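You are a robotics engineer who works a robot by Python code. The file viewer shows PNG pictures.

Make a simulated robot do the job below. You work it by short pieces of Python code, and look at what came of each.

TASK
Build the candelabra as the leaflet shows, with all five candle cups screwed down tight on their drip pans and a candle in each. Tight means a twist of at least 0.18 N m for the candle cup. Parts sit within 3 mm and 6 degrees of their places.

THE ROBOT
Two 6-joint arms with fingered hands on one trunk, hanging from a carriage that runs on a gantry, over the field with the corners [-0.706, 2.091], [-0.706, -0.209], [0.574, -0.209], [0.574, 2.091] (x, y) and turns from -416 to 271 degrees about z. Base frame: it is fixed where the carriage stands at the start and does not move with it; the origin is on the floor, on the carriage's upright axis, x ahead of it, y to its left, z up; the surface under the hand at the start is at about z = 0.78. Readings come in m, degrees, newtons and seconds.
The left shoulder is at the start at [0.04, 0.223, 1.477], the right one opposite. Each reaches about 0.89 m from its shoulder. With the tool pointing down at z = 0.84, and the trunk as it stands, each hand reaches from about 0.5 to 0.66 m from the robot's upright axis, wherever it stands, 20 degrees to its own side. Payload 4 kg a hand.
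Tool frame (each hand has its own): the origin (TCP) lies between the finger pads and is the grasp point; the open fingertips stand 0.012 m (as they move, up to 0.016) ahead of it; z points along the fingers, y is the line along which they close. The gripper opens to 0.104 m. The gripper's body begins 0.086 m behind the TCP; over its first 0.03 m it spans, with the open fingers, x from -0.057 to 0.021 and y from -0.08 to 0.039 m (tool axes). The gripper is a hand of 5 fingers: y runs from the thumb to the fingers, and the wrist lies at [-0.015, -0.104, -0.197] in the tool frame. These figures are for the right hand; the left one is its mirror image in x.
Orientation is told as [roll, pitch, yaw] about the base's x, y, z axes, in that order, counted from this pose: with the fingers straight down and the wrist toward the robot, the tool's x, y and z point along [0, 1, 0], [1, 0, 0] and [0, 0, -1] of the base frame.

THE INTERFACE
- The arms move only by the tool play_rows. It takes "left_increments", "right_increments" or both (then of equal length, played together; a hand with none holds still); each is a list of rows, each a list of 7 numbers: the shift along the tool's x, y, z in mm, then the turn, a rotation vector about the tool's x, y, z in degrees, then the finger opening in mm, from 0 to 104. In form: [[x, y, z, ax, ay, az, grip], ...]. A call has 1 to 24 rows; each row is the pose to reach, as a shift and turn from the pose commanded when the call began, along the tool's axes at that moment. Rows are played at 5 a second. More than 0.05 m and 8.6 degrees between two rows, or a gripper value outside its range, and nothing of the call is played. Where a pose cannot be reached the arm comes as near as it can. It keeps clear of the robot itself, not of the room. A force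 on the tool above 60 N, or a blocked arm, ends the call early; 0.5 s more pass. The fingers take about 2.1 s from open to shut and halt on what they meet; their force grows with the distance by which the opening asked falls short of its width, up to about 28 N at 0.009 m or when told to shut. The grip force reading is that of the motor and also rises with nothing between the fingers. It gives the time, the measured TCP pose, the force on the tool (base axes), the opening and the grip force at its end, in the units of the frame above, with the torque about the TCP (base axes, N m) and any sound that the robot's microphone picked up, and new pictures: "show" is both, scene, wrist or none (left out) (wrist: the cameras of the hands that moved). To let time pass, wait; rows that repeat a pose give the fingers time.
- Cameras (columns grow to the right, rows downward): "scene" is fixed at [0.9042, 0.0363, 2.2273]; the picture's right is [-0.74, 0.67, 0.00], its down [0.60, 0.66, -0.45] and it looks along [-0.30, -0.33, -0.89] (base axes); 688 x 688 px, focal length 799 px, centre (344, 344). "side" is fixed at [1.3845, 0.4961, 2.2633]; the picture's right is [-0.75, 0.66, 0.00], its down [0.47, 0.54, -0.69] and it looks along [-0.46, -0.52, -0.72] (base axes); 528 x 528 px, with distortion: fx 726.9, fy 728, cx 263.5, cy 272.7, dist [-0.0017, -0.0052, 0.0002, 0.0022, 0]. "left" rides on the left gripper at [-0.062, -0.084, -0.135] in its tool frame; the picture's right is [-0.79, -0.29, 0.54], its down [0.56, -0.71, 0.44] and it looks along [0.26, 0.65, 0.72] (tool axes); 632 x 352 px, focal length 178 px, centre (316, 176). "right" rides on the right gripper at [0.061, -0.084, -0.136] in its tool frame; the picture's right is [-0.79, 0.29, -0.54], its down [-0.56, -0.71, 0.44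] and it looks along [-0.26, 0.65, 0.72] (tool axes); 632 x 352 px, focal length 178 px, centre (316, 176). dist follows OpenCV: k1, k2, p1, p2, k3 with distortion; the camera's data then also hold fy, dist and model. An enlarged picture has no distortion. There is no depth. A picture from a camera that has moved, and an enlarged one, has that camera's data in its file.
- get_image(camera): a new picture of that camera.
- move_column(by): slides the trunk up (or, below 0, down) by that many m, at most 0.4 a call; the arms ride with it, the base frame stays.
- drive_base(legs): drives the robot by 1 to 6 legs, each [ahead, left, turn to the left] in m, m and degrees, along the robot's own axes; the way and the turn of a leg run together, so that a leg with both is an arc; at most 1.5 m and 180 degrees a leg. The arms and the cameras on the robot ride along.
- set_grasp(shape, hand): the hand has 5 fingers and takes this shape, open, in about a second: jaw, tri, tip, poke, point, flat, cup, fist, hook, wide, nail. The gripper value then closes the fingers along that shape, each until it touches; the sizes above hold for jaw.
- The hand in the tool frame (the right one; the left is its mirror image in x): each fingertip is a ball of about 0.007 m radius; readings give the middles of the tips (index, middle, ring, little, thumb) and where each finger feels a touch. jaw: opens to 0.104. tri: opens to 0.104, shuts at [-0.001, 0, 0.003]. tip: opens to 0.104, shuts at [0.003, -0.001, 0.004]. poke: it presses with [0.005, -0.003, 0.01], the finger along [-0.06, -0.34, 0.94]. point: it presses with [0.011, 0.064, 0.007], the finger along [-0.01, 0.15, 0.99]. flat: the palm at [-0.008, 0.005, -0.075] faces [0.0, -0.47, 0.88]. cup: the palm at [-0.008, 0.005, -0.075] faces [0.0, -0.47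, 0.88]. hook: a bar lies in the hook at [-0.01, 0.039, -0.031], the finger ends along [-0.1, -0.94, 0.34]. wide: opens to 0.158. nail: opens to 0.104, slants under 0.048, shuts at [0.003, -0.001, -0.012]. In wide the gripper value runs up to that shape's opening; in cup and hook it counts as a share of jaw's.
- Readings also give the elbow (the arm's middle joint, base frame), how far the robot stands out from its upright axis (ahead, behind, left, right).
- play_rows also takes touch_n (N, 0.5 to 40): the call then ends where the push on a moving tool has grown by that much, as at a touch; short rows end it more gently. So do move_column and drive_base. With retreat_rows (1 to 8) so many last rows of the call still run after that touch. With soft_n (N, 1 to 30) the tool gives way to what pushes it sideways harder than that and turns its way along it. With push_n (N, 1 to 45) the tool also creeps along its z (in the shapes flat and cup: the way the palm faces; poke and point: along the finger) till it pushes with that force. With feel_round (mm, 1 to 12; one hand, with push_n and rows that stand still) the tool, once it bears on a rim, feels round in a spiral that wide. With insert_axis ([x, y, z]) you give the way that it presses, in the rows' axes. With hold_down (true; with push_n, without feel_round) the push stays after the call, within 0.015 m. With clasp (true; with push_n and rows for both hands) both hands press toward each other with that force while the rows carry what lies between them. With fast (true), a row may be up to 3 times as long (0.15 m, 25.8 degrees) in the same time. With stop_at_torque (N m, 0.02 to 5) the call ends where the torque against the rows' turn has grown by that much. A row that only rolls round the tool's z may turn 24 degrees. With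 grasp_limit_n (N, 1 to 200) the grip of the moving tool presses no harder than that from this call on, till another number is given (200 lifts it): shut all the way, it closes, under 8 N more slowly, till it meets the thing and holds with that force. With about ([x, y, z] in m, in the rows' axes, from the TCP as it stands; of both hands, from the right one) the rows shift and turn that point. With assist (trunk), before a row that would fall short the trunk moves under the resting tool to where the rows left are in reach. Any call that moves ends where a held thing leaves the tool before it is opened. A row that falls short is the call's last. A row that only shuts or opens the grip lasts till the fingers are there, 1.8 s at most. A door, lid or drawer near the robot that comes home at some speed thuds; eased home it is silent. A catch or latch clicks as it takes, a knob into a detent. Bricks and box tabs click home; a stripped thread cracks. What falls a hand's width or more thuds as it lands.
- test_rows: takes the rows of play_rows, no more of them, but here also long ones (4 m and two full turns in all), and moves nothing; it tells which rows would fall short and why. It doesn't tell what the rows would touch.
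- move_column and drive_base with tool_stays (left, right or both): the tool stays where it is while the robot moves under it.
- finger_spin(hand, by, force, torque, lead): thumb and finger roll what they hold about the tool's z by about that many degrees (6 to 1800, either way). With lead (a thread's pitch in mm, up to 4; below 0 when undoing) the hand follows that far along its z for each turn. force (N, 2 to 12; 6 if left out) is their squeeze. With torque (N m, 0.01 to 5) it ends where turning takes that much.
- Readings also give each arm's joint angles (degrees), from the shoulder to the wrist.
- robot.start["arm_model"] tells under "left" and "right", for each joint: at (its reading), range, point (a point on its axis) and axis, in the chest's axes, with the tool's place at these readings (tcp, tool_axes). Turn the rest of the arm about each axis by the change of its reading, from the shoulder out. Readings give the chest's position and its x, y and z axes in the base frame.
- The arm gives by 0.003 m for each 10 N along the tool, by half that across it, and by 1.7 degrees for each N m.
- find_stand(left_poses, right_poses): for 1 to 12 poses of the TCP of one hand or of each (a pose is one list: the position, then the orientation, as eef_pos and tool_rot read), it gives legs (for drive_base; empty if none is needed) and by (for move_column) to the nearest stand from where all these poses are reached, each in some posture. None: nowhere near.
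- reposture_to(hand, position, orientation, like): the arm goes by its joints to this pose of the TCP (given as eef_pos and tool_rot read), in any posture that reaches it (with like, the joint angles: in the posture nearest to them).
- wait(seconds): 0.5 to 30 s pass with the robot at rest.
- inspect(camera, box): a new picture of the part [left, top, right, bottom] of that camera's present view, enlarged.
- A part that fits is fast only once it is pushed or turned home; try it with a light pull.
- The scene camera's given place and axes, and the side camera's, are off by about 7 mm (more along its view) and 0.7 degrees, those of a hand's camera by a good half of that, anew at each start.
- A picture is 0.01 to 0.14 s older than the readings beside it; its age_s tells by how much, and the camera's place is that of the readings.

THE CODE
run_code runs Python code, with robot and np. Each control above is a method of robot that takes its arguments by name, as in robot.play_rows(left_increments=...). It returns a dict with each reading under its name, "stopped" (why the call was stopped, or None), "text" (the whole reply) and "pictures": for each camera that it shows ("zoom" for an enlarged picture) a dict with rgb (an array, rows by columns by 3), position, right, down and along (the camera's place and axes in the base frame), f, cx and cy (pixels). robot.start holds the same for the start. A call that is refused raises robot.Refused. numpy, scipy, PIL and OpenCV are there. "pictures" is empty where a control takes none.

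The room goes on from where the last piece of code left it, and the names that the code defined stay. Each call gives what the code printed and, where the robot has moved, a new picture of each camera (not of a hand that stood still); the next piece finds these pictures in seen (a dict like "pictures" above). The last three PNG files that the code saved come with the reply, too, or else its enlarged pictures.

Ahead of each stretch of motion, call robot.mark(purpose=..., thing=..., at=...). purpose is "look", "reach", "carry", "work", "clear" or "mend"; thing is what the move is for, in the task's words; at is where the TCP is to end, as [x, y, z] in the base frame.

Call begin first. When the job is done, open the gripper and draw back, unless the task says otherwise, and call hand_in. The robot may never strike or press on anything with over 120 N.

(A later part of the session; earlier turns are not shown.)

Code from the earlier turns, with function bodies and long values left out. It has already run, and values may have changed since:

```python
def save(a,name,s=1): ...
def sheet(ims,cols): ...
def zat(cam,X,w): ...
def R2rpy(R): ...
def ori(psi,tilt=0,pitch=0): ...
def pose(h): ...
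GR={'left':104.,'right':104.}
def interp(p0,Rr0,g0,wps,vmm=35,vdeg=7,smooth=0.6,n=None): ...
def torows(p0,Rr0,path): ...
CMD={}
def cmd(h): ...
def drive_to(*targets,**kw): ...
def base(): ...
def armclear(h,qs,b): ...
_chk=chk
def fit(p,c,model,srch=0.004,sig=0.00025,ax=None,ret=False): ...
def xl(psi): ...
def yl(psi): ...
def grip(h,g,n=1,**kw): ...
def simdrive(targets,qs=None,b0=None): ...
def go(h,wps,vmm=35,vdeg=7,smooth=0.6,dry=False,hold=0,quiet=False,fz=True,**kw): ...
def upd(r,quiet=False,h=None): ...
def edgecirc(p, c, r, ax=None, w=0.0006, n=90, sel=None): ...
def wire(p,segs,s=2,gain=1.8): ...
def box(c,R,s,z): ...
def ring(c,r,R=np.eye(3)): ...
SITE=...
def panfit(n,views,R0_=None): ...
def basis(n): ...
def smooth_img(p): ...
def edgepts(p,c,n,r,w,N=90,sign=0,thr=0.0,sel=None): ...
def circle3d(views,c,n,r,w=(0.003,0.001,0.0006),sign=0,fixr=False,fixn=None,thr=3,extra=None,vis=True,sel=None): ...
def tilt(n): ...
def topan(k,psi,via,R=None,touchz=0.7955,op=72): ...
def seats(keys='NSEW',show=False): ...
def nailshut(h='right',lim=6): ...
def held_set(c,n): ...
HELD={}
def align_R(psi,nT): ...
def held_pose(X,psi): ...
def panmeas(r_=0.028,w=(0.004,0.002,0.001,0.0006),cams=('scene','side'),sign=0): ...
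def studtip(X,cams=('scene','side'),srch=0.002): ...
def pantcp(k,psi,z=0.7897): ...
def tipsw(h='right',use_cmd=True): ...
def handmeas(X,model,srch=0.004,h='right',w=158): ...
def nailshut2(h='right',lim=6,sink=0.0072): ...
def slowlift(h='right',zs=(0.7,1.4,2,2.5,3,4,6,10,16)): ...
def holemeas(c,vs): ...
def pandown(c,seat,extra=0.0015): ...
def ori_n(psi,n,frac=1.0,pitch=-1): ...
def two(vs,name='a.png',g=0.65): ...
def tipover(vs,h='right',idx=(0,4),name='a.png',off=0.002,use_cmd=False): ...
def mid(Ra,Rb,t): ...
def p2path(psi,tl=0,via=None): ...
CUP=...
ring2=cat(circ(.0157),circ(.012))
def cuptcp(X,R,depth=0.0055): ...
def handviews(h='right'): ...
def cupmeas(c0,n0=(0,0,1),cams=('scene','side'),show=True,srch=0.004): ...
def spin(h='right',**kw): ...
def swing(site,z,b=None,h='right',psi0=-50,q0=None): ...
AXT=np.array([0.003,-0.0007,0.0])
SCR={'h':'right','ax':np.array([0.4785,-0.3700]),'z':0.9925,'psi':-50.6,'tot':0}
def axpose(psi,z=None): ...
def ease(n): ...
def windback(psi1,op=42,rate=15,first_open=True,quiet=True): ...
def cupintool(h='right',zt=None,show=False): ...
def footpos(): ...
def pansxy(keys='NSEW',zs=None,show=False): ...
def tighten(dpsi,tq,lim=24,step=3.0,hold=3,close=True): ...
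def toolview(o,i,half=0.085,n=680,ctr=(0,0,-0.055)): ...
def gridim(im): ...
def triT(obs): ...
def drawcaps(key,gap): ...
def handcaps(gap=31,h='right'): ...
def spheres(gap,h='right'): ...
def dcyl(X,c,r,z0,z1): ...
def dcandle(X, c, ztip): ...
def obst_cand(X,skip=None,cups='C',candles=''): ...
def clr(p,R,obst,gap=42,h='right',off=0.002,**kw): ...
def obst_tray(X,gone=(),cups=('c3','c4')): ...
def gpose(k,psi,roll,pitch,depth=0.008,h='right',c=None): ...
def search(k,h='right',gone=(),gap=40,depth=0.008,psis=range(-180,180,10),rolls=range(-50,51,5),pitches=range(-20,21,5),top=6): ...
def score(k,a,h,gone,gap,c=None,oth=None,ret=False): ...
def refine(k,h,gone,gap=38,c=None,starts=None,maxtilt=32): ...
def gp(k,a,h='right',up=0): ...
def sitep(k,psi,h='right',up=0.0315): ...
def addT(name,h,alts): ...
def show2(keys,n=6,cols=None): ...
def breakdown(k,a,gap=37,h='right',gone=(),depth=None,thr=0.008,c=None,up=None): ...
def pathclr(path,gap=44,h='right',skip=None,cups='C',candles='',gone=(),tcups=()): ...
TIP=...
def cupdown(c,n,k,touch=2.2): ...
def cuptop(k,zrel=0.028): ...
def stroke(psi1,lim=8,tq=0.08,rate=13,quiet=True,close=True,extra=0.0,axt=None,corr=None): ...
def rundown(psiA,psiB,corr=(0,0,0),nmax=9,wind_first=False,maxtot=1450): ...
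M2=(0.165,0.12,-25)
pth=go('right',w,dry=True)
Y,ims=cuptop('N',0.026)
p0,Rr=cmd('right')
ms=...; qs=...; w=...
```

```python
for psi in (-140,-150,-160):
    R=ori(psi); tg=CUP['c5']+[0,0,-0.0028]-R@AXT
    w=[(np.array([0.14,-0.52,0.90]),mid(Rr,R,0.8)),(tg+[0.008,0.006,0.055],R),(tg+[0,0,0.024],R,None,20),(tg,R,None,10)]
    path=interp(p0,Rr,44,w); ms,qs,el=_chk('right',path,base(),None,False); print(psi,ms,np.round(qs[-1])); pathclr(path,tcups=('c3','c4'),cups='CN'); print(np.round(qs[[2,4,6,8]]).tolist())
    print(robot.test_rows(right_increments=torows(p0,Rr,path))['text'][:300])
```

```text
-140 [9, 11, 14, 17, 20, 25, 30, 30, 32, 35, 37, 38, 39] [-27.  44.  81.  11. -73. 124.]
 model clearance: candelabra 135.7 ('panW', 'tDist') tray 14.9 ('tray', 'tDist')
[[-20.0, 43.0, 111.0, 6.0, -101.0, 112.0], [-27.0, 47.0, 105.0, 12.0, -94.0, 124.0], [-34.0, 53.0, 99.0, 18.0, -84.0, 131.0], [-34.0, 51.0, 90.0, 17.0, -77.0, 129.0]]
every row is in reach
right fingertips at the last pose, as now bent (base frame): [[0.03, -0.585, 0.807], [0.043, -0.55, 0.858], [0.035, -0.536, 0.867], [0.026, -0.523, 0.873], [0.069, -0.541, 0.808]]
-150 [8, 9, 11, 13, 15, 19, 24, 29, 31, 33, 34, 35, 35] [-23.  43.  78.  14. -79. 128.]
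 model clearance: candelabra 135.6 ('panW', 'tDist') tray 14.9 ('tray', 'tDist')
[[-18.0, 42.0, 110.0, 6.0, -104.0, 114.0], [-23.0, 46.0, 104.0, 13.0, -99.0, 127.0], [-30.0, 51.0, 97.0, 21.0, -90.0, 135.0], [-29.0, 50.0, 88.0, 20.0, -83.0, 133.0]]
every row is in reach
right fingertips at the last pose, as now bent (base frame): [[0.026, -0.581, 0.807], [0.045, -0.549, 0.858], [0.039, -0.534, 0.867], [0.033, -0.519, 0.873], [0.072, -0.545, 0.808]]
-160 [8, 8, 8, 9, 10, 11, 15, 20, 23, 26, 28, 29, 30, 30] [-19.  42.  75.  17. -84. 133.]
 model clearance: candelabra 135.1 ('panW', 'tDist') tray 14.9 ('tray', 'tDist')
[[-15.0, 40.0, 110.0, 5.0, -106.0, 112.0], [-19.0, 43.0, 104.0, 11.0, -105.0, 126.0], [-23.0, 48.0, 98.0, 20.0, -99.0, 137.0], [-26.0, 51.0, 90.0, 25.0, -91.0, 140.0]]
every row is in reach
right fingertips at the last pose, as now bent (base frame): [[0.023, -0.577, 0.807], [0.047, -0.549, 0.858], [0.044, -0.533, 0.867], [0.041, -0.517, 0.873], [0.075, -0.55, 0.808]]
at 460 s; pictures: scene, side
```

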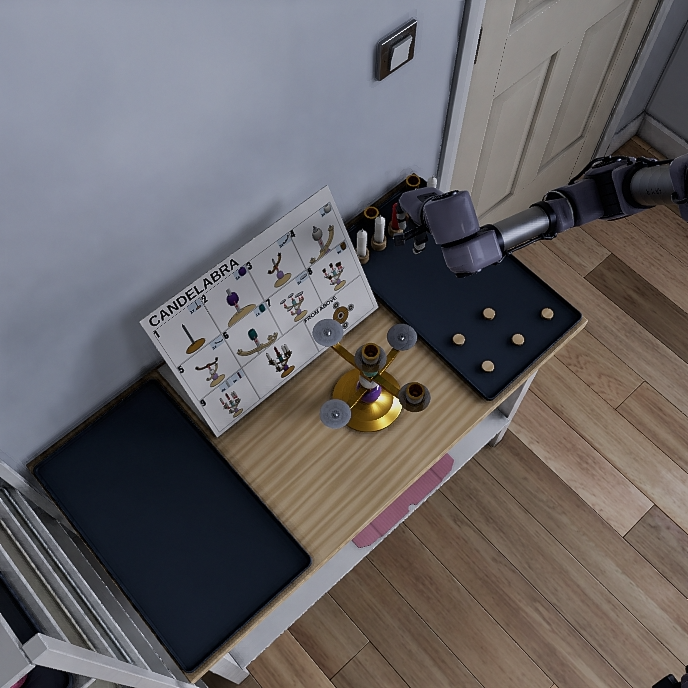

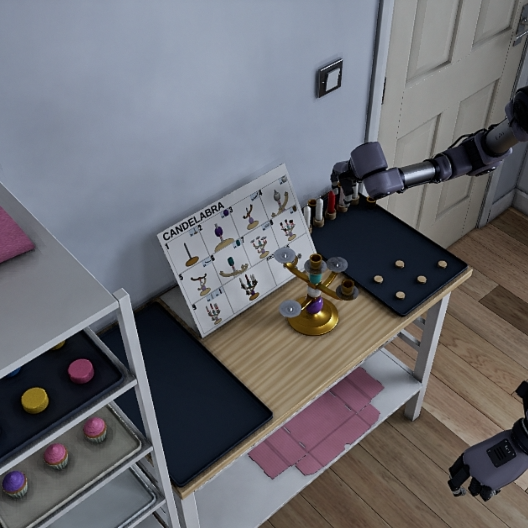

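```python
R=ori(-140); tg=CUP['c5']+[0,0,-0.0028]-R@AXT
w=[(np.array([0.14,-0.52,0.90]),mid(Rr,R,0.8)),(tg+[0.008,0.006,0.055],R),(tg+[0,0,0.024],R,None,20)]
robot.mark(purpose='reach',thing='candle cup',at=tg.tolist())
r=go('right',w)
def cupfromhand(X,h='right'):
    v=zat(h,X,100); p,Rm=pose(h)
    c_,n_,r_,ims=circle3d([v],fit(v,X,ring2,0.006)[0],[0,0,1],0.0157,w=(0.002,0.001,0.0006,0.0004),fixr=True,fixn=0.01,thr=1.0)
    Y,vis,s=fit(v,X,ring2,0.006); pc,Rc2=cmd(h)
    print(' cup in tool: hand cam',(Rm.T@(Y-p)*1000).round(1),'score',round(s,1),'3d',(Rm.T@(c_-p)*1000).round(1),'| by command',(Rc2.T@(X-pc)*1000).round(1)); return Rm.T@(Y-p),Rm.T@(c_-p),vis,v
a,b,vis,v=cupfromhand(CUP['c5']+[0,0,0.001]); save((255*(v['rgb']/255.)**0.6),'a.png',1.4)
```

```text
t 462.7 stop: None base [  0.167   0.121 -24.979   1.4  ]
  right [0.0455, -0.5618, 0.8341] [0.0, 0.1, -139.8] F [0.0, 0.4, -0.6] M [0.0, -0.01, -0.01] gap 0.0433 0.0 q [-31.8, 48.7, 0.0, 86.9, 15.0, -75.0, 127.2]
  cmd [ 0.046  -0.5613  0.8347]
 cup in tool: hand cam [ 2.2 -0.1 19.1] score 2.7 3d [ 1.6  0.7 20.6] | by command [ 2.9 -1.4 19.7]
at 463 s; pictures: scene, right, side, a.png
```

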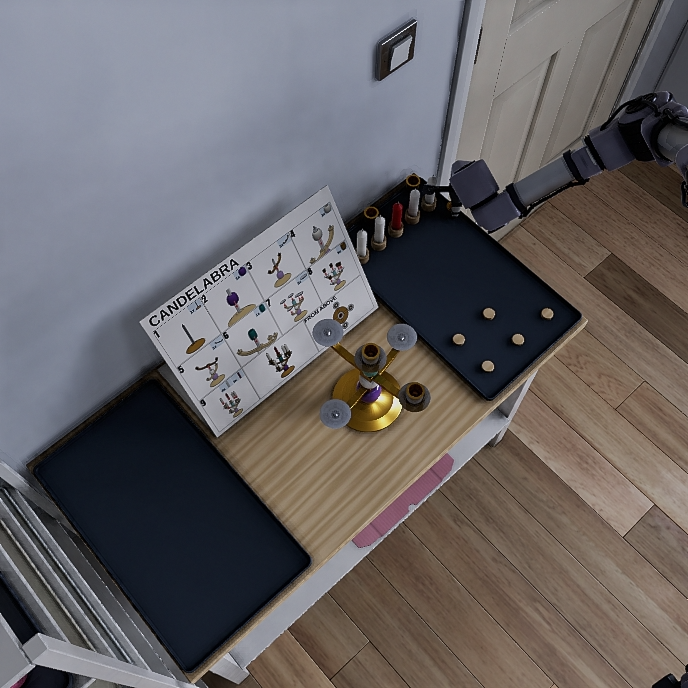

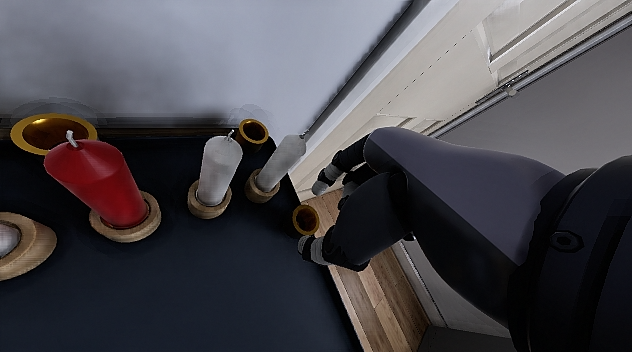

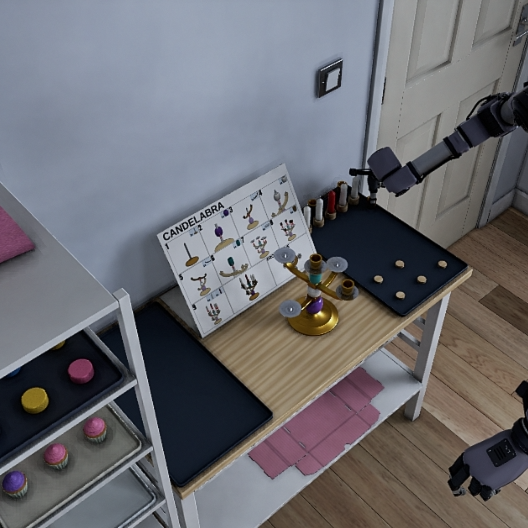

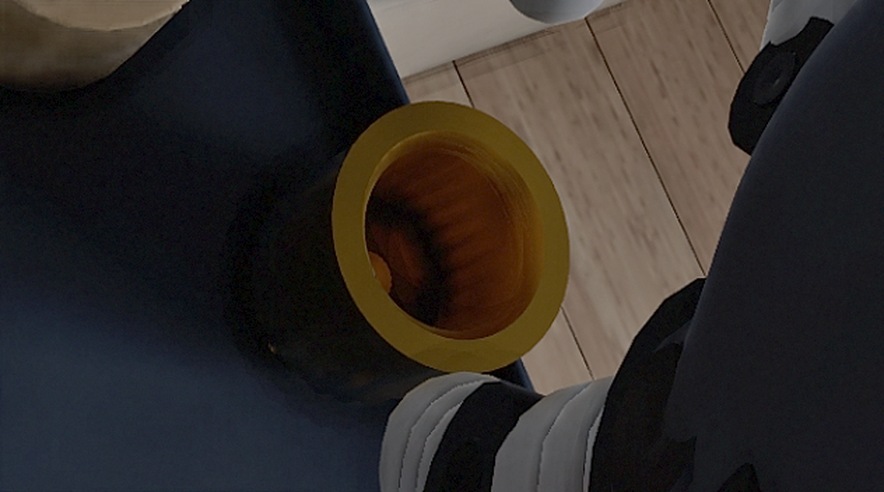

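```python
p0,Rr=cmd('right'); tg=p0-0.0007*xl(-140)+0.0005*yl(-140); tg[2]=0.8112
r=go('right',[(tg,None,None,10)],touch_n=3,smooth=0.3)
assert not r['stopped']
r=grip('right',0,grasp_limit_n=10)
cupintool(zt=-0.004,show=True)
HELD.update(c=np.array([0.0028,0.0,-0.0038]),n=np.array([0,0.01,-1.]))
tg,R=held_pose(TIP['E']+[0,0,0.040],-45); print(tg,R2rpy(R))
p0,Rr=cmd('right')
w=[(p0+[0.003,0.004,0.04],None,None,20),(np.array([0.15,-0.51,0.91]),mid(Rr,R,0.12)),(np.array([0.31,-0.44,1.02]),mid(Rr,R,0.55)),(np.array([0.45,-0.385,1.058]),mid(Rr,R,0.9)),(np.array([0.565,-0.358,1.045]),R),(tg+[0,0,0.06],R),(tg+[0,0,0.018],R,None,15),(tg,R,None,10)]
pth=go('right',w,dry=True,vmm=36); pathclr(pth,gap=30,skip='E',cups='CN')
def heldclr(path,skip,r_=0.0157,lo=0.030,hi=-0.004,**kw):
    X=np.array([p-[0,0,0.002]+R@np.array([0.003,0,z]) for p,R,*_ in path for z in np.linspace(hi+r_*0.5,lo-r_*0.3,6)])
    b=min((v.min()-r_,k) for k,v in obst_cand(X,skip=skip,**kw).items()); print(' held thing clearance %.1f'%(b[0]*1000),b[1])
heldclr(pth,'E',cups='CN')
```

```text
t 464.1 stop: None base [  0.167   0.121 -24.979   1.4  ]
  right [0.0457, -0.5603, 0.8116] [0.0, 0.0, -139.8] F [-0.2, 0.7, 0.1] M [-0.02, 0.01, -0.02] gap 0.0433 0.0 q [-27.5, 43.9, 0.0, 81.1, 10.8, -72.9, 124.0]
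  cmd [ 0.0453 -0.5608  0.8113]
t 465.4 stop: None base [  0.167   0.121 -24.979   1.4  ]
  right [0.0459, -0.5605, 0.8118] [0.0, 0.0, -139.8] F [-0.1, -0.28, 0.02] M [0.02, 0.0, 0.0] gap 0.0239 10.0 q [-27.5, 44.0, 0.0, 81.1, 10.8, -72.9, 124.0]
  extra {'right_touch': [[0.0054, 0.011, 0.0041], None, None, None, [0.0002, -0.0169, 0.003]]}
  tips [[0.0066, 0.0161, 0.0044], [-0.0101, -0.0042, -0.0495], [-0.0266, -0.0078, -0.0575], [-0.0412, -0.0086, -0.0636], [-0.0003, -0.0225, 0.003]]
 cup in tool [ 2.5 -2.4 -4. ] score 2.7 3d [ 1.1 -0.4 -0.8]
[ 0.5733 -0.356   0.9337] [ -0.     -0.573 -45.   ]
 chk 28 rows; margins [37, 34, 31, 30, 29, 25, 21, 19, 18, 17, 15, 15, 15, 15, 16, 17, 18, 20, 20, 17, 15, 15, 15, 15, 15, 16, 16, 16] q end [ 15.  -7.  87. -20. -67.  22.] max step 11.0 elbow [ 0.2343 -0.112   1.0782] wrist [ 0.4876 -0.2914  1.13  ]
 arm clearance {'wall': 0.154, 'shelf': 0.487, 'leaf': 0.188, 'cand': 0.039, 'table': 0.143}
 hand {'wall': 0.09, 'shelf': 0.428, 'leaf': 0.11, 'cand': 0.0, 'table': 0.015}
 model clearance: candelabra 29.2 ('panC', 'lMid') tray 20.6 ('tray', 'tDist')
 held thing clearance 15.1 cupC
at 465 s; pictures: scene, right, side, c.png
```

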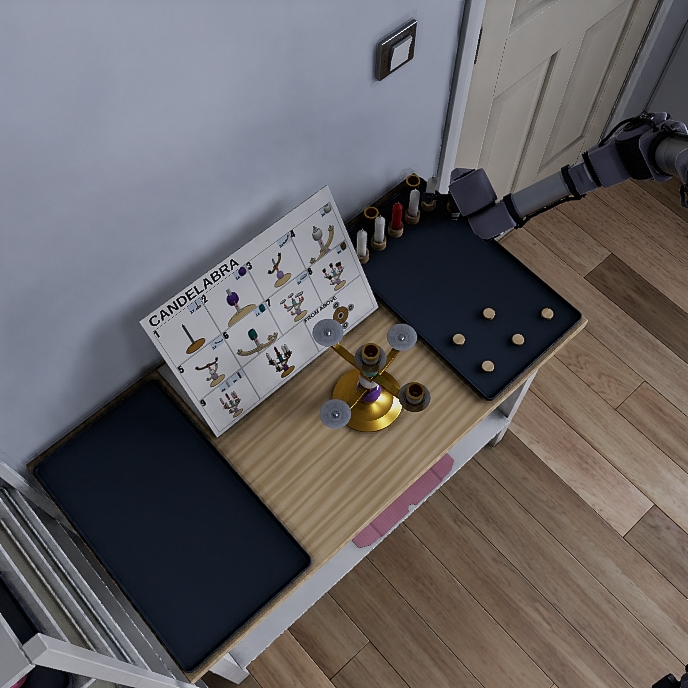

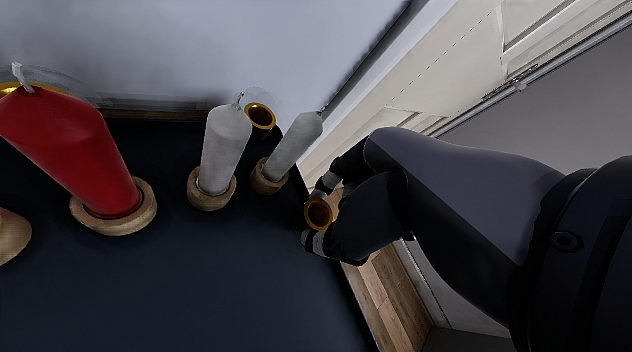

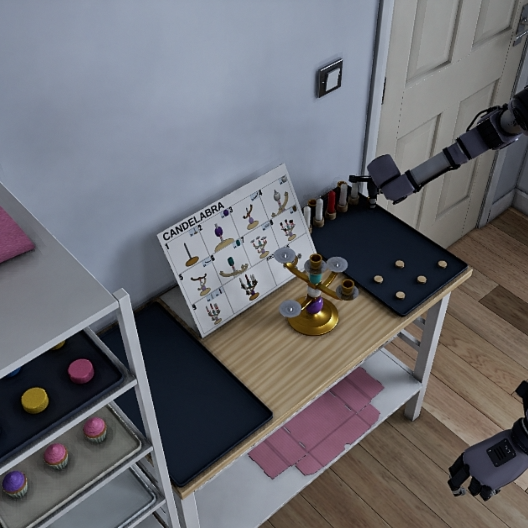

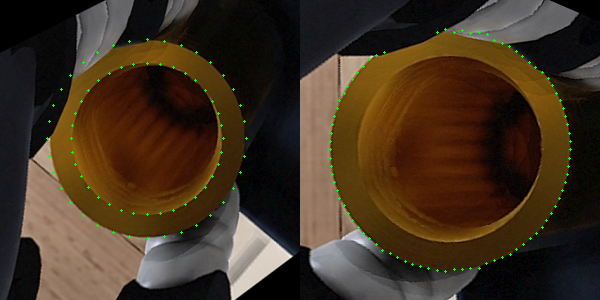

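```python
w=[(p0+[0.003,0.004,0.04],None,None,24),(np.array([0.15,-0.51,0.91]),mid(Rr,R,0.14)),(np.array([0.31,-0.45,1.025]),mid(Rr,R,0.55)),(np.array([0.45,-0.40,1.065]),mid(Rr,R,0.85)),(np.array([0.567,-0.36,1.045]),R),(tg+[0,0,0.06],R),(tg+[0,0,0.018],R,None,22),(tg,R,None,12)]
pth=go('right',w,dry=True,vmm=44,vdeg=8); pathclr(pth,gap=30,skip='E',cups='CN'); heldclr(pth,'E',cups='CN')
robot.mark(purpose='carry',thing='candle cup',at=tg.tolist())
r=go('right',w,vmm=44,vdeg=8)
p,Rm=cmd('right'); c,n,vs=cupmeas(p+Rm@HELD['c'],srch=0.006)
```

```text
chk 23 rows; margins [37, 34, 31, 31, 27, 23, 20, 18, 17, 15, 14, 14, 15, 17, 19, 20, 17, 15, 15, 15, 16, 16, 16] q end [ 15.  -7.  87. -20. -67.  22.] max step 13.0 elbow [ 0.2343 -0.112   1.0782] wrist [ 0.4876 -0.2914  1.13  ]
 arm clearance {'wall': 0.154, 'shelf': 0.487, 'leaf': 0.189, 'cand': 0.039, 'table': 0.144}
 hand {'wall': 0.09, 'shelf': 0.428, 'leaf': 0.104, 'cand': 0.0, 'table': 0.016}
 model clearance: candelabra 29.2 ('panC', 'lMid') tray 21.6 ('tray', 'tDist')
 held thing clearance 21.4 cupC
t 470.4 stop: None base [  0.167   0.121 -24.979   1.4  ]
  right [0.573, -0.3563, 0.9325] [-0.2, -0.4, -45.2] F [-0.1, 0.9, -0.4] M [-0.03, -0.01, 0.0] gap 0.0221 9.9 q [15.5, -6.6, 0.0, 86.9, -20.1, -67.5, 21.8]
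  extra {'right_touch': [[0.0063, 0.0114, 0.004], None, None, None, [0.0001, -0.0168, 0.0034]]}
  cmd [ 0.5733 -0.3561  0.9334]
 cup tri [ 0.5738 -0.3527  0.9362] [0.07 0.07] outer [ 0.5737 -0.3527  0.9361] (1.1, -149) inner [ 0.5737 -0.3527  0.9362] (0.7, 159)
at 470 s; pictures: scene, right, side, b.png, a.png
```

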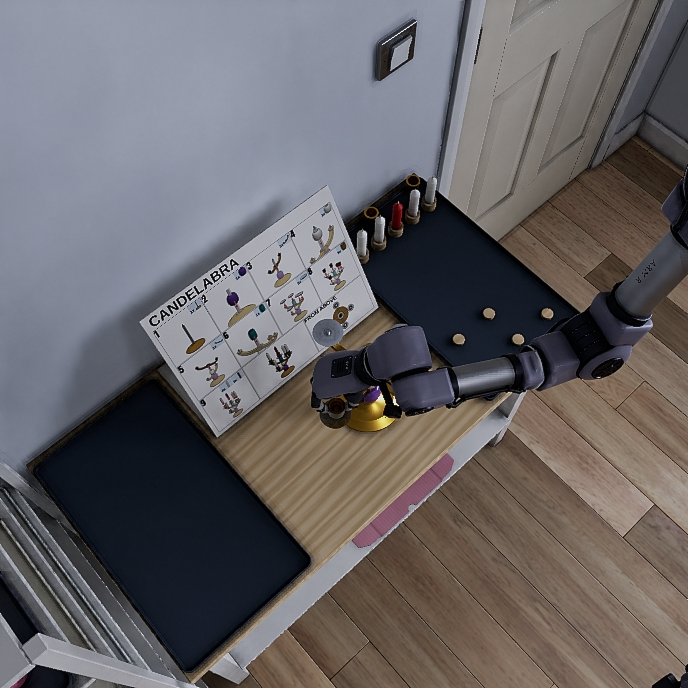

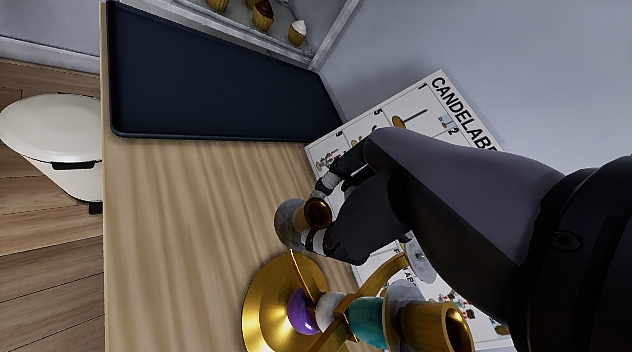

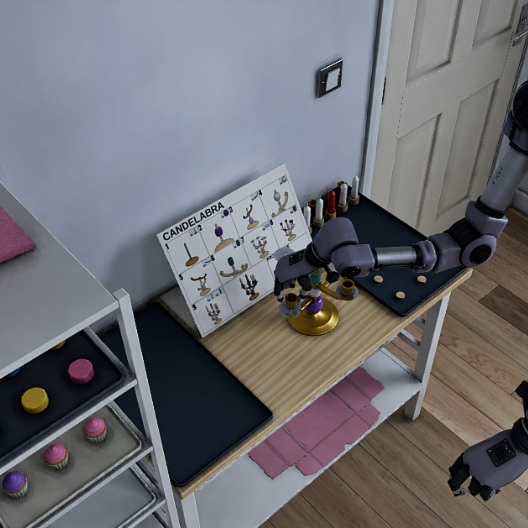

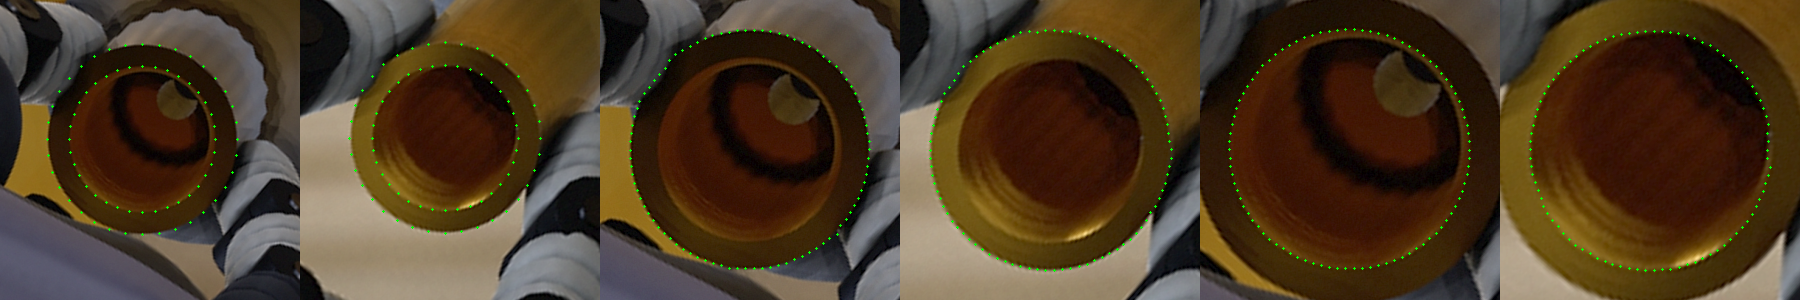

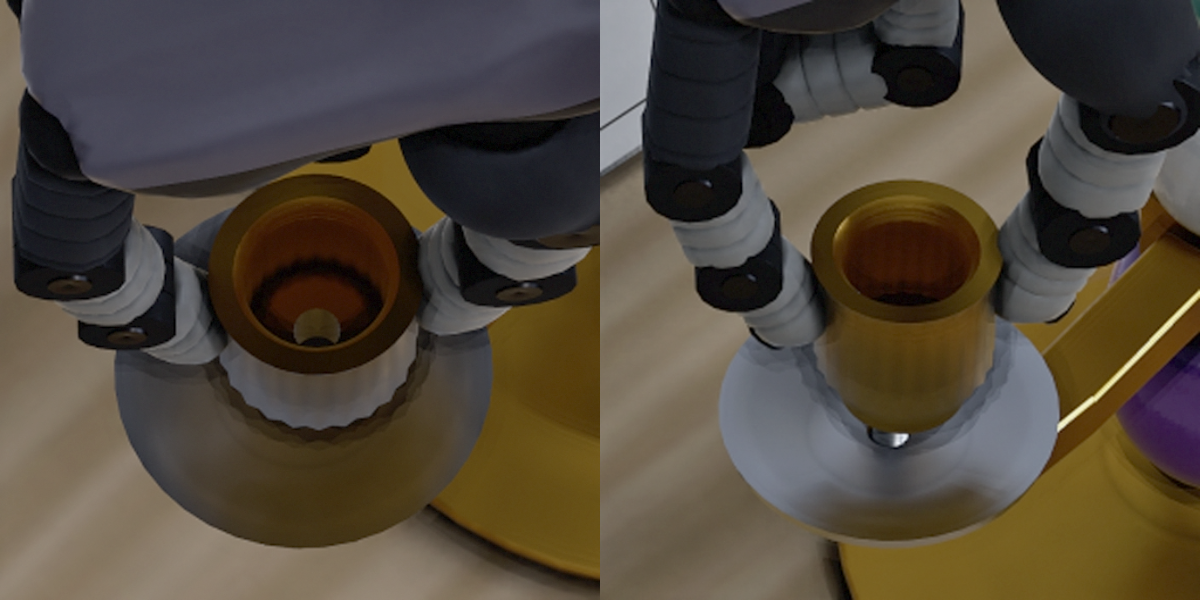

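```python
r,c,n=cupdown(c,n,'E')
def sweepcheck(k,cups,ps=range(80,-151,-10)):
    o=swing(SITE[k],SITE[k][2]+0.0315); out={}
    for psi in ps:
        R=ori(psi); p=SITE[k]+[0,0,0.0315]-R@AXT; b=clr(p,R,obst_cand,skip=k,cups=cups); a=armclear('right',[o[psi][1]],base())
        out[psi]=(o[psi][0],int(b[0]*1000),int(a['cand']*1000),int(min(a['wall'],a['leaf'])*1000))
    print(k,'yaw:(joint margin, hand clearance, arm over candelabra, arm to wall/leaflet)',out)
sweepcheck('E','CN')
p0,Rr=cmd('right'); psi0=R2rpy(Rr)[2]
print(robot.test_rows(right_increments=[[0,0,0,0,0,float(psi0-a),0] for a in (-60,-75,-30,0,30,50,60,70)])['text'][:400])
```

```text
trim [ 1.3 -1.4  0. ] down -9.8
t 472.3 stop: stopped in row 7 (right hand): the force on the tool changed by as much as was asked; the commanded pose now lies on the row's line, as far along as the tool got base [  0.167   0.121 -24.979   1.4  ]
  right [0.5739, -0.3577, 0.923] [-0.2, -0.4, -45.2] F [0.0, 1.0, 0.5] M [0.0, 0.02, 0.01] gap 0.0216 10.3 q [15.5, -6.4, 0.0, 85.0, -20.1, -65.7, 22.5]
  extra {'right_touch': [[0.0073, 0.0106, 0.0038], None, None, None, [-0.0001, -0.0171, 0.0022]]}
  cmd [ 0.5746 -0.3574  0.923 ]
 cup tri [ 0.5752 -0.3544  0.9265] [0.11 0.11] outer [ 0.5752 -0.3544  0.9265] (0.7, -136) inner [ 0.5752 -0.3543  0.9266] (0.6, 143)
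 top over stud tip 29.0 mm (28.9 when on the thread) off axis [-0.1 -0.4]
E yaw:(joint margin, hand clearance, arm over candelabra, arm to wall/leaflet) {80: (15, 51, 23, 144), 70: (16, 45, 26, 148), 60: (19, 39, 27, 153), 50: (24, 33, 25, 163), 40: (28, 27, 25, 167), 30: (32, 22, 28, 180), 20: (32, 18, 24, 188), 10: (30, 16, 27, 201), 0: (28, 17, 27, 210), -10: (25, 19, 22, 216), -20: (22, 22, 21, 229), -30: (20, 22, 28, 244), -40: (17, 24, 26, 251), -50: (15, 23, 26, 259), -60: (13, 18, 26, 269), -70: (12, 15, 24, 280), -80: (11, 13, 24, 285), -90: (10, 8, 25, 285), -100: (10, 7, 27, 284), -110: (10, 9, 35, 292), -120: (10, 15, 28, 282), -130: (11, 19, 39, 283), -140: (11, 22, 42, 275), -150: (11, 24, 35, 264)}
every row is in reach
right fingertips at the last pose, as now bent (base frame): [[0.574, -0.342, 0.919], [0.583, -0.364, 0.981], [0.599, -0.371, 0.988], [0.613, -0.379, 0.994], [0.567, -0.38, 0.92]]
at 472 s; pictures: scene, right, side, b.png, a.png
```

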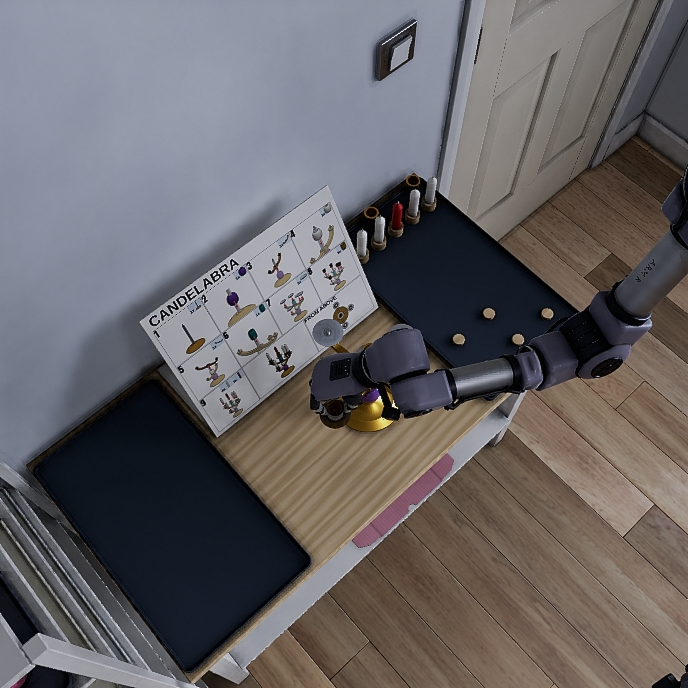

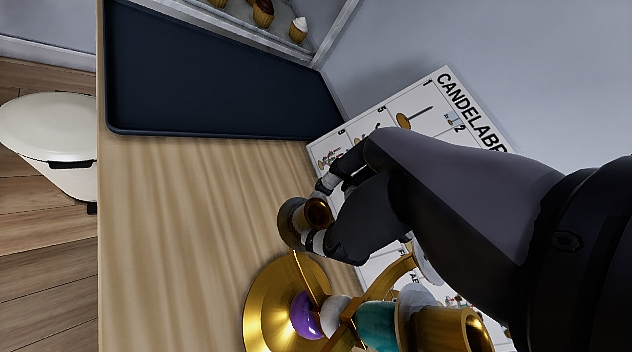

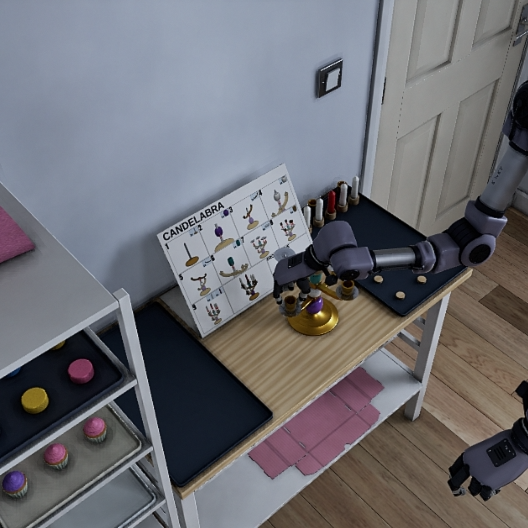

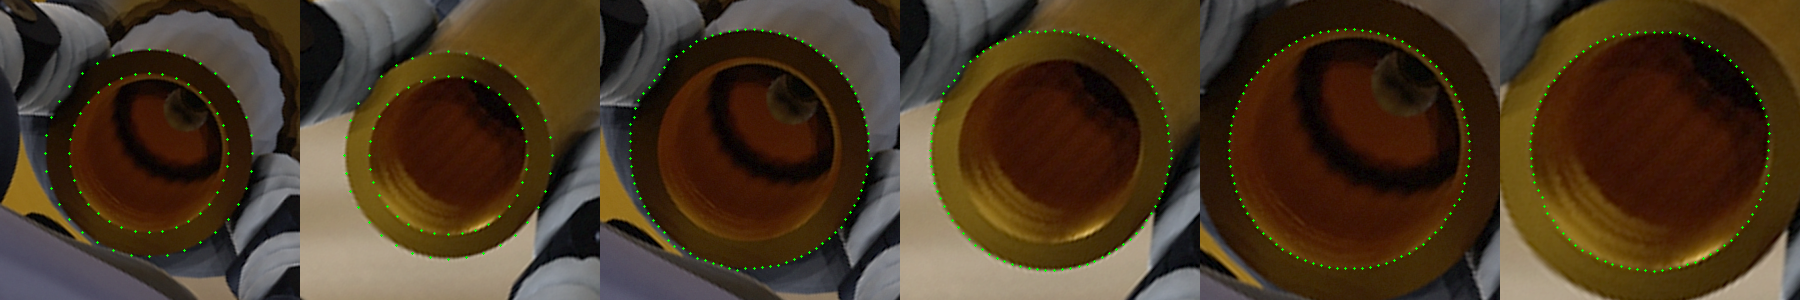

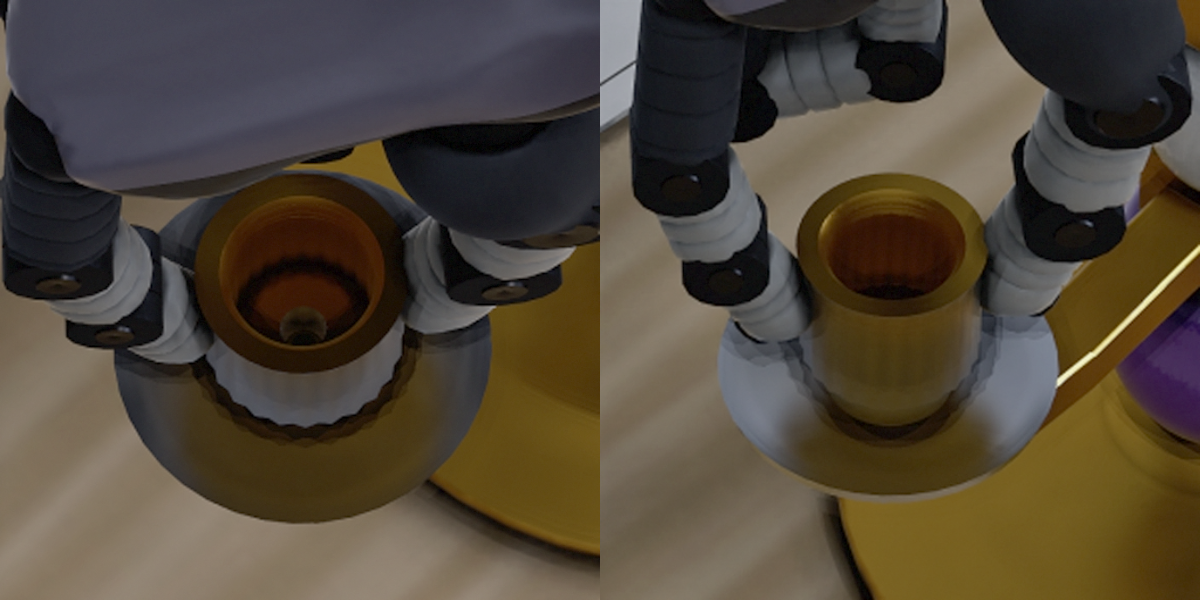

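```python
p0,Rr=cmd('right'); a_=np.array([0.003,-0.0022,0])
SCR.update(ax=(p0+Rr@a_)[:2],z=p0[2],psi=float(R2rpy(Rr)[2]),tot=0); print(SCR)
robot.mark(purpose='work',thing='candle cup',at=(p0-[0,0,0.003]).tolist())
r=stroke(-76,lim=10,close=False,extra=0.5,axt=a_,rate=10)
r=windback(72,rate=14,quiet=False)
o=pansxy('SW'); cupintool(zt=-0.0045,show=True); Y,ims=cuptop('N',0.026)
vs=[zat('scene',TIP['E']+[-0.03,0,0.06],140),zat('side',TIP['E']+[-0.03,0,0.06],110)]; two(vs)
```

```text
{'h': 'right', 'ax': array([ 0.5751, -0.3538]), 'z': np.float64(0.9230029439867974), 'psi': -45.04994388433552, 'tot': 0, 'corr': array([-0.3  , -1.11 ,  0.215])}
  turned 31.0 total 31 F [-0.3, 1.2, -0.1] M [-0.01, 0.0, 0.03] 10.0 
t 477.3 stop: None base [  0.167   0.121 -24.979   1.4  ]
  right [0.5779, -0.3551, 0.9229] [-0.2, -0.2, 72.0] F [-0.2, -0.6, 0.2] M [-0.01, -0.05, -0.03] gap 0.0436 0.0 q [43.7, 8.8, 0.0, 48.5, 43.1, -99.6, -98.8]
  S pan [ 0.4918 -0.462 ] 1.1 stud [ 0.4903 -0.462 ] 0.7 angle 8.24 7.33
  W pan [ 0.3809 -0.3855] 3.0 stud [ 0.3818 -0.3848] 2.4 angle 8.89 8.59
 cup in tool [ 4.8  0.  -4.5] score 2.9 3d [ 3.6  1.6 -2.2]
 cup N [ 0.4648 -0.2726  0.9717] over tip 26.1 [np.float64(2.5), np.float64(3.3)] [0.15 0.15]
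at 477 s; pictures: scene, right, side, c.png, a.png
```

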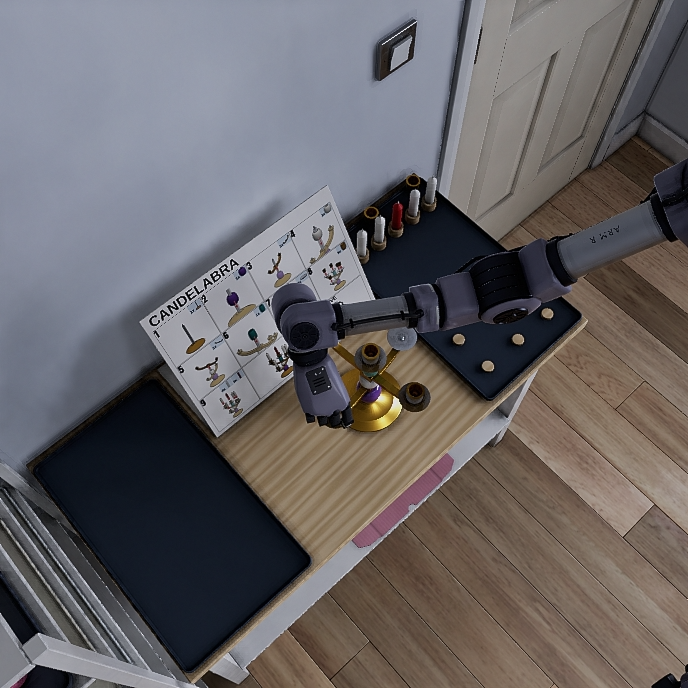

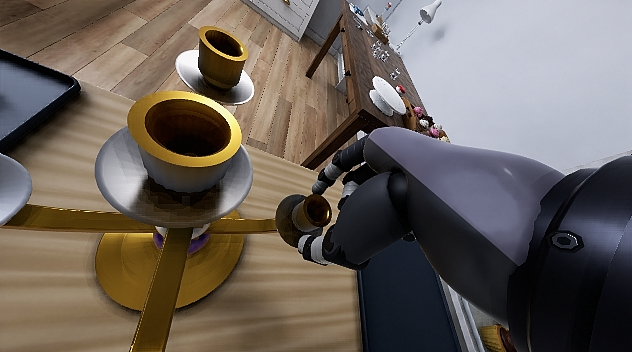

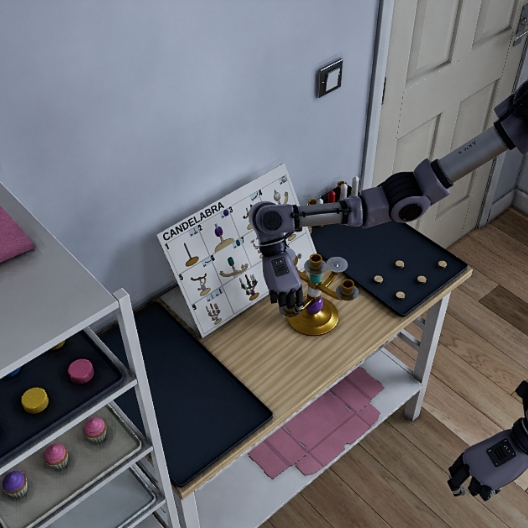

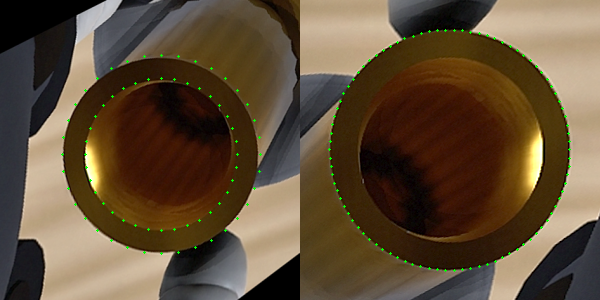

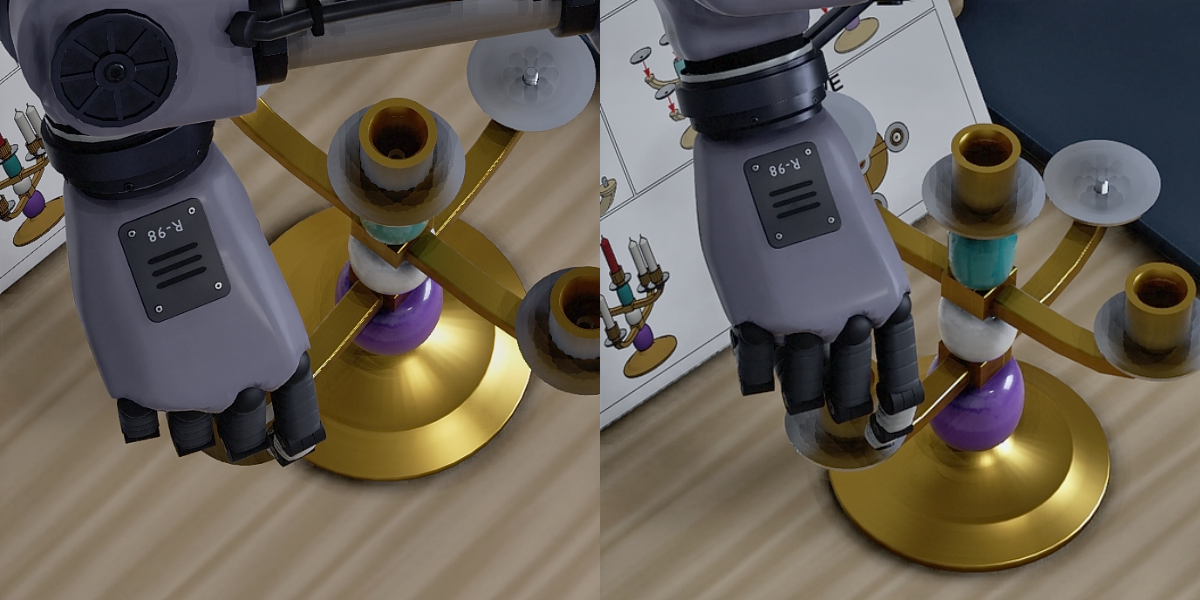

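```python
r=rundown(72,-76,corr=(0,0,0))
upd(r,h='right'); o=pansxy('SW'); Y,ims=cuptop('E',0.026); save(sheet(ims,2),'b.png')
```

```text
turned 148 total 179 F [-3.5, 2.9, 0.2] M [0.02, -0.02, 0.04] 7.7 
  turned 148 total 327 F [-1.8, 0.8, 0.7] M [0.03, 0.03, 0.03] 7.8 
  turned 148 total 475 F [-1.6, -0.9, 0.0] M [0.01, 0.01, -0.01] 8.0 
  turned 148 total 623 F [-1.4, -0.3, -0.4] M [0.0, 0.02, 0.05] 8.1 
  turned 148 total 771 F [-2.7, -0.9, 0.6] M [0.0, 0.05, 0.03] 7.7 
  turned 148 total 919 F [-1.8, -0.3, 0.1] M [-0.01, -0.02, 0.02] 8.0 
  turned 148 total 1067 F [1.7, -0.6, 0.8] M [0.0, -0.04, 0.03] 7.7 
  turned 106.6 total 1174 F [-2.4, -2.2, 0.0] M [-0.06, 0.02, 0.08] 8.4 stopped in row 11 (right hand): the torque grew by the amount asked; the commanded pose is now the measured one
 corr [-1.66  0.1   0.3 ]
t 535.4 stop: stopped in row 11 (right hand): the torque grew by the amount asked; the commanded pose is now the measured one base [  0.167   0.121 -24.981   1.398]
  right [0.573, -0.3577, 0.9204] [0.8, -0.2, -34.6] F [-2.4, -2.2, 0.0] M [-0.06, 0.02, 0.08] gap 0.0233 8.4 q [14.9, -3.3, 0.0, 87.4, -9.1, -65.6, 10.7]
  extra {'right_touch': [[0.0063, 0.0136, 0.0039], None, None, None, [0.0013, -0.015, 0.0029]]}
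  S pan [ 0.4923 -0.4658] 3.9 stud [ 0.4926 -0.4659] 3.3 angle 8.22 8.36
  W pan [ 0.3869 -0.3798] 0.8 stud [ 0.3861 -0.3789] 0.7 angle 5.97 5.35
 cup E [ 0.5755 -0.3553  0.9237] over tip 26.2 [np.float64(2.5), np.float64(2.8)] [0.17 0.17]
at 535 s; pictures: scene, right, side, b.png
```

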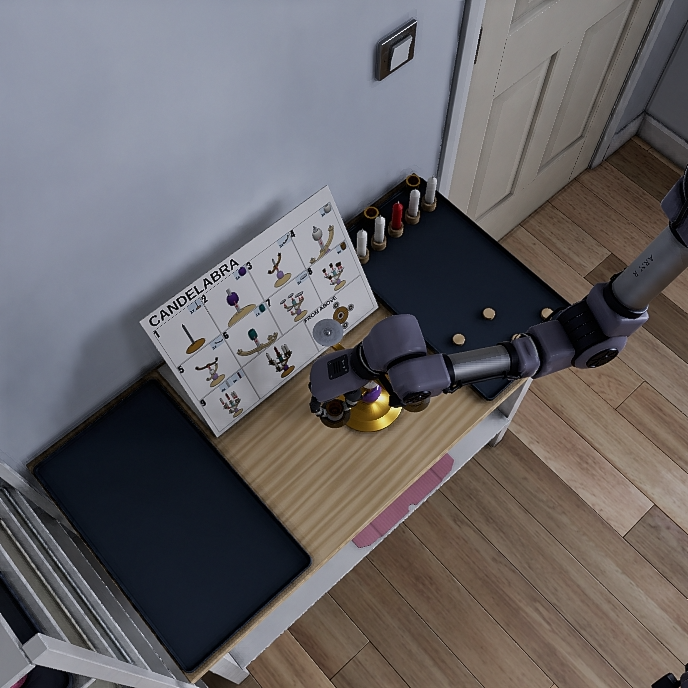

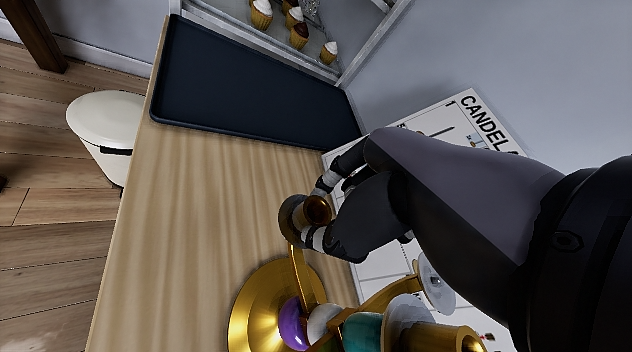

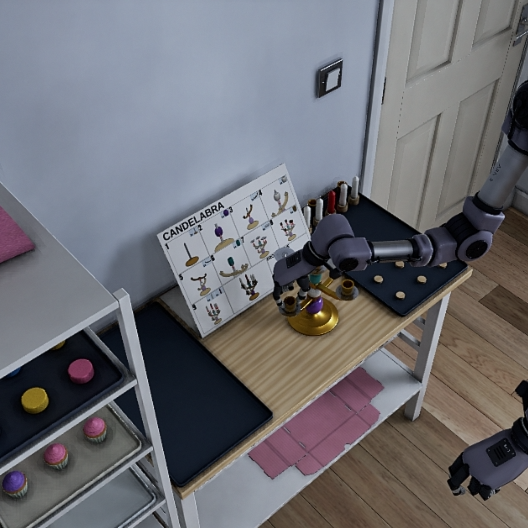

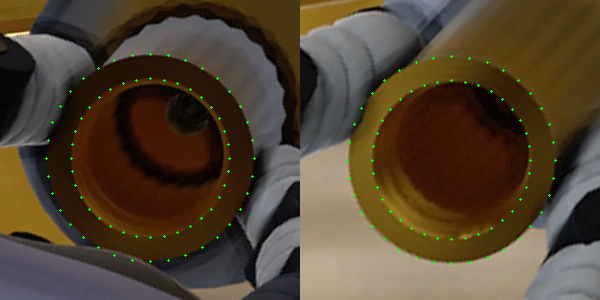

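```python
r=tighten(42,0.21,step=3.5,hold=2)
o=pansxy('S'); Y,ims=cuptop('E',0.026); save(sheet(ims,2),'b.png')
```

```text
t 537.4 stop: stopped in row 7 (right hand): the torque grew by the amount asked; the commanded pose is now the measured one base [  0.167   0.121 -24.979   1.398]
  right [0.573, -0.3572, 0.9196] [1.0, 0.4, -52.3] F [0.7, 1.3, 0.4] M [0.0, -0.04, 0.29] gap 0.0203 24.1 q [15.9, -7.3, 0.0, 83.3, -24.3, -66.5, 30.8]
  extra {'right_touch': [[0.0043, 0.0136, 0.0035], None, None, None, [-0.0033, -0.0149, 0.002]]}
  turned 17.7 total 1191 ['stopped in row 7 (right hand): the torque grew by the amount asked; the commanded pose is now the measured one']
  S pan [ 0.4921 -0.4658] 3.9 stud [ 0.4923 -0.466 ] 3.3 angle 8.09 8.18
 cup E [ 0.5754 -0.3559  0.9233] over tip 25.8 [np.float64(2.5), np.float64(2.8)] [0.12 0.12]
at 537 s; pictures: scene, right, side, b.png
```

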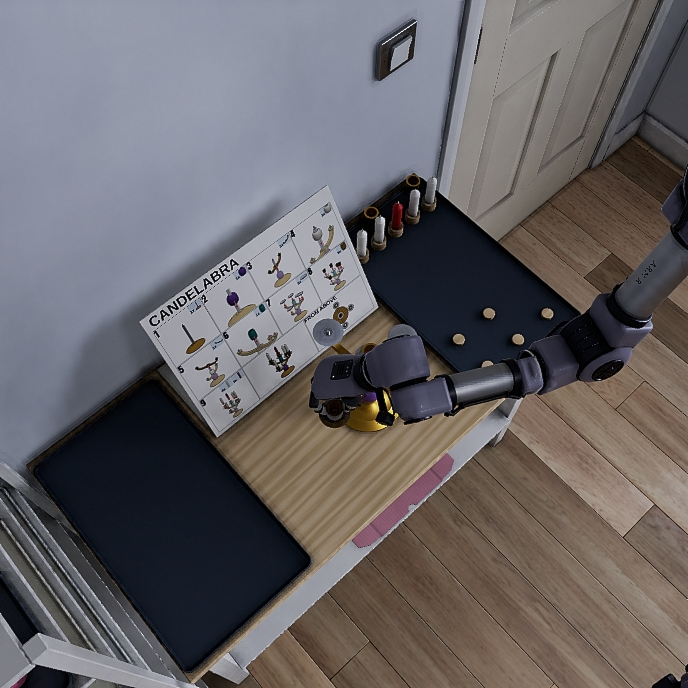

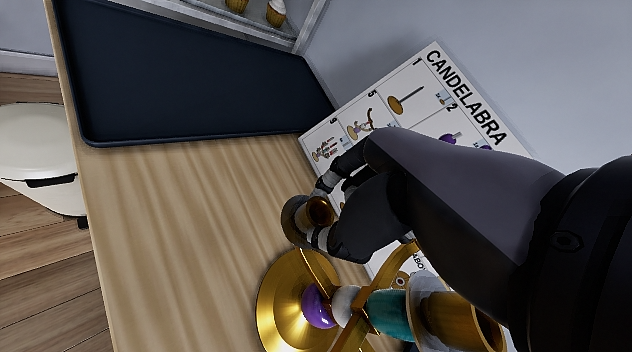

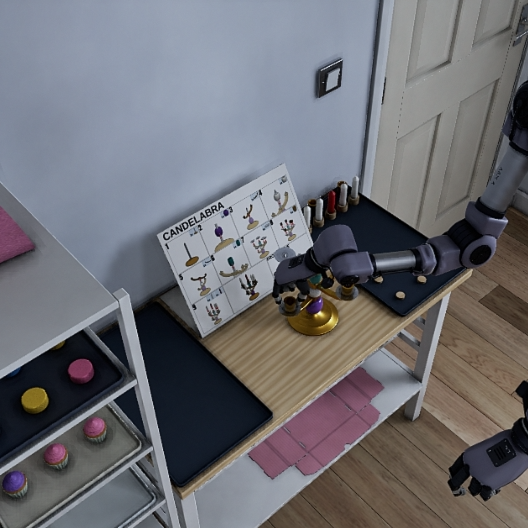

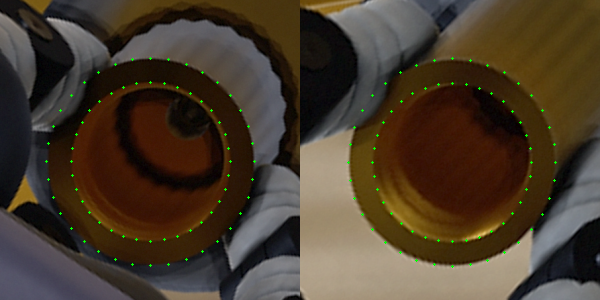

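```python
import inspect
a=zat('scene',np.array([0.17,-0.63,0.83]),220); b=zat('side',np.array([0.17,-0.63,0.83]),160)
two([a,b])
s=robot.get_image(camera='scene'); save(s['pictures']['scene']['rgb'],'s.png')
```

```text
at 537 s; pictures: a.png, s.png
```

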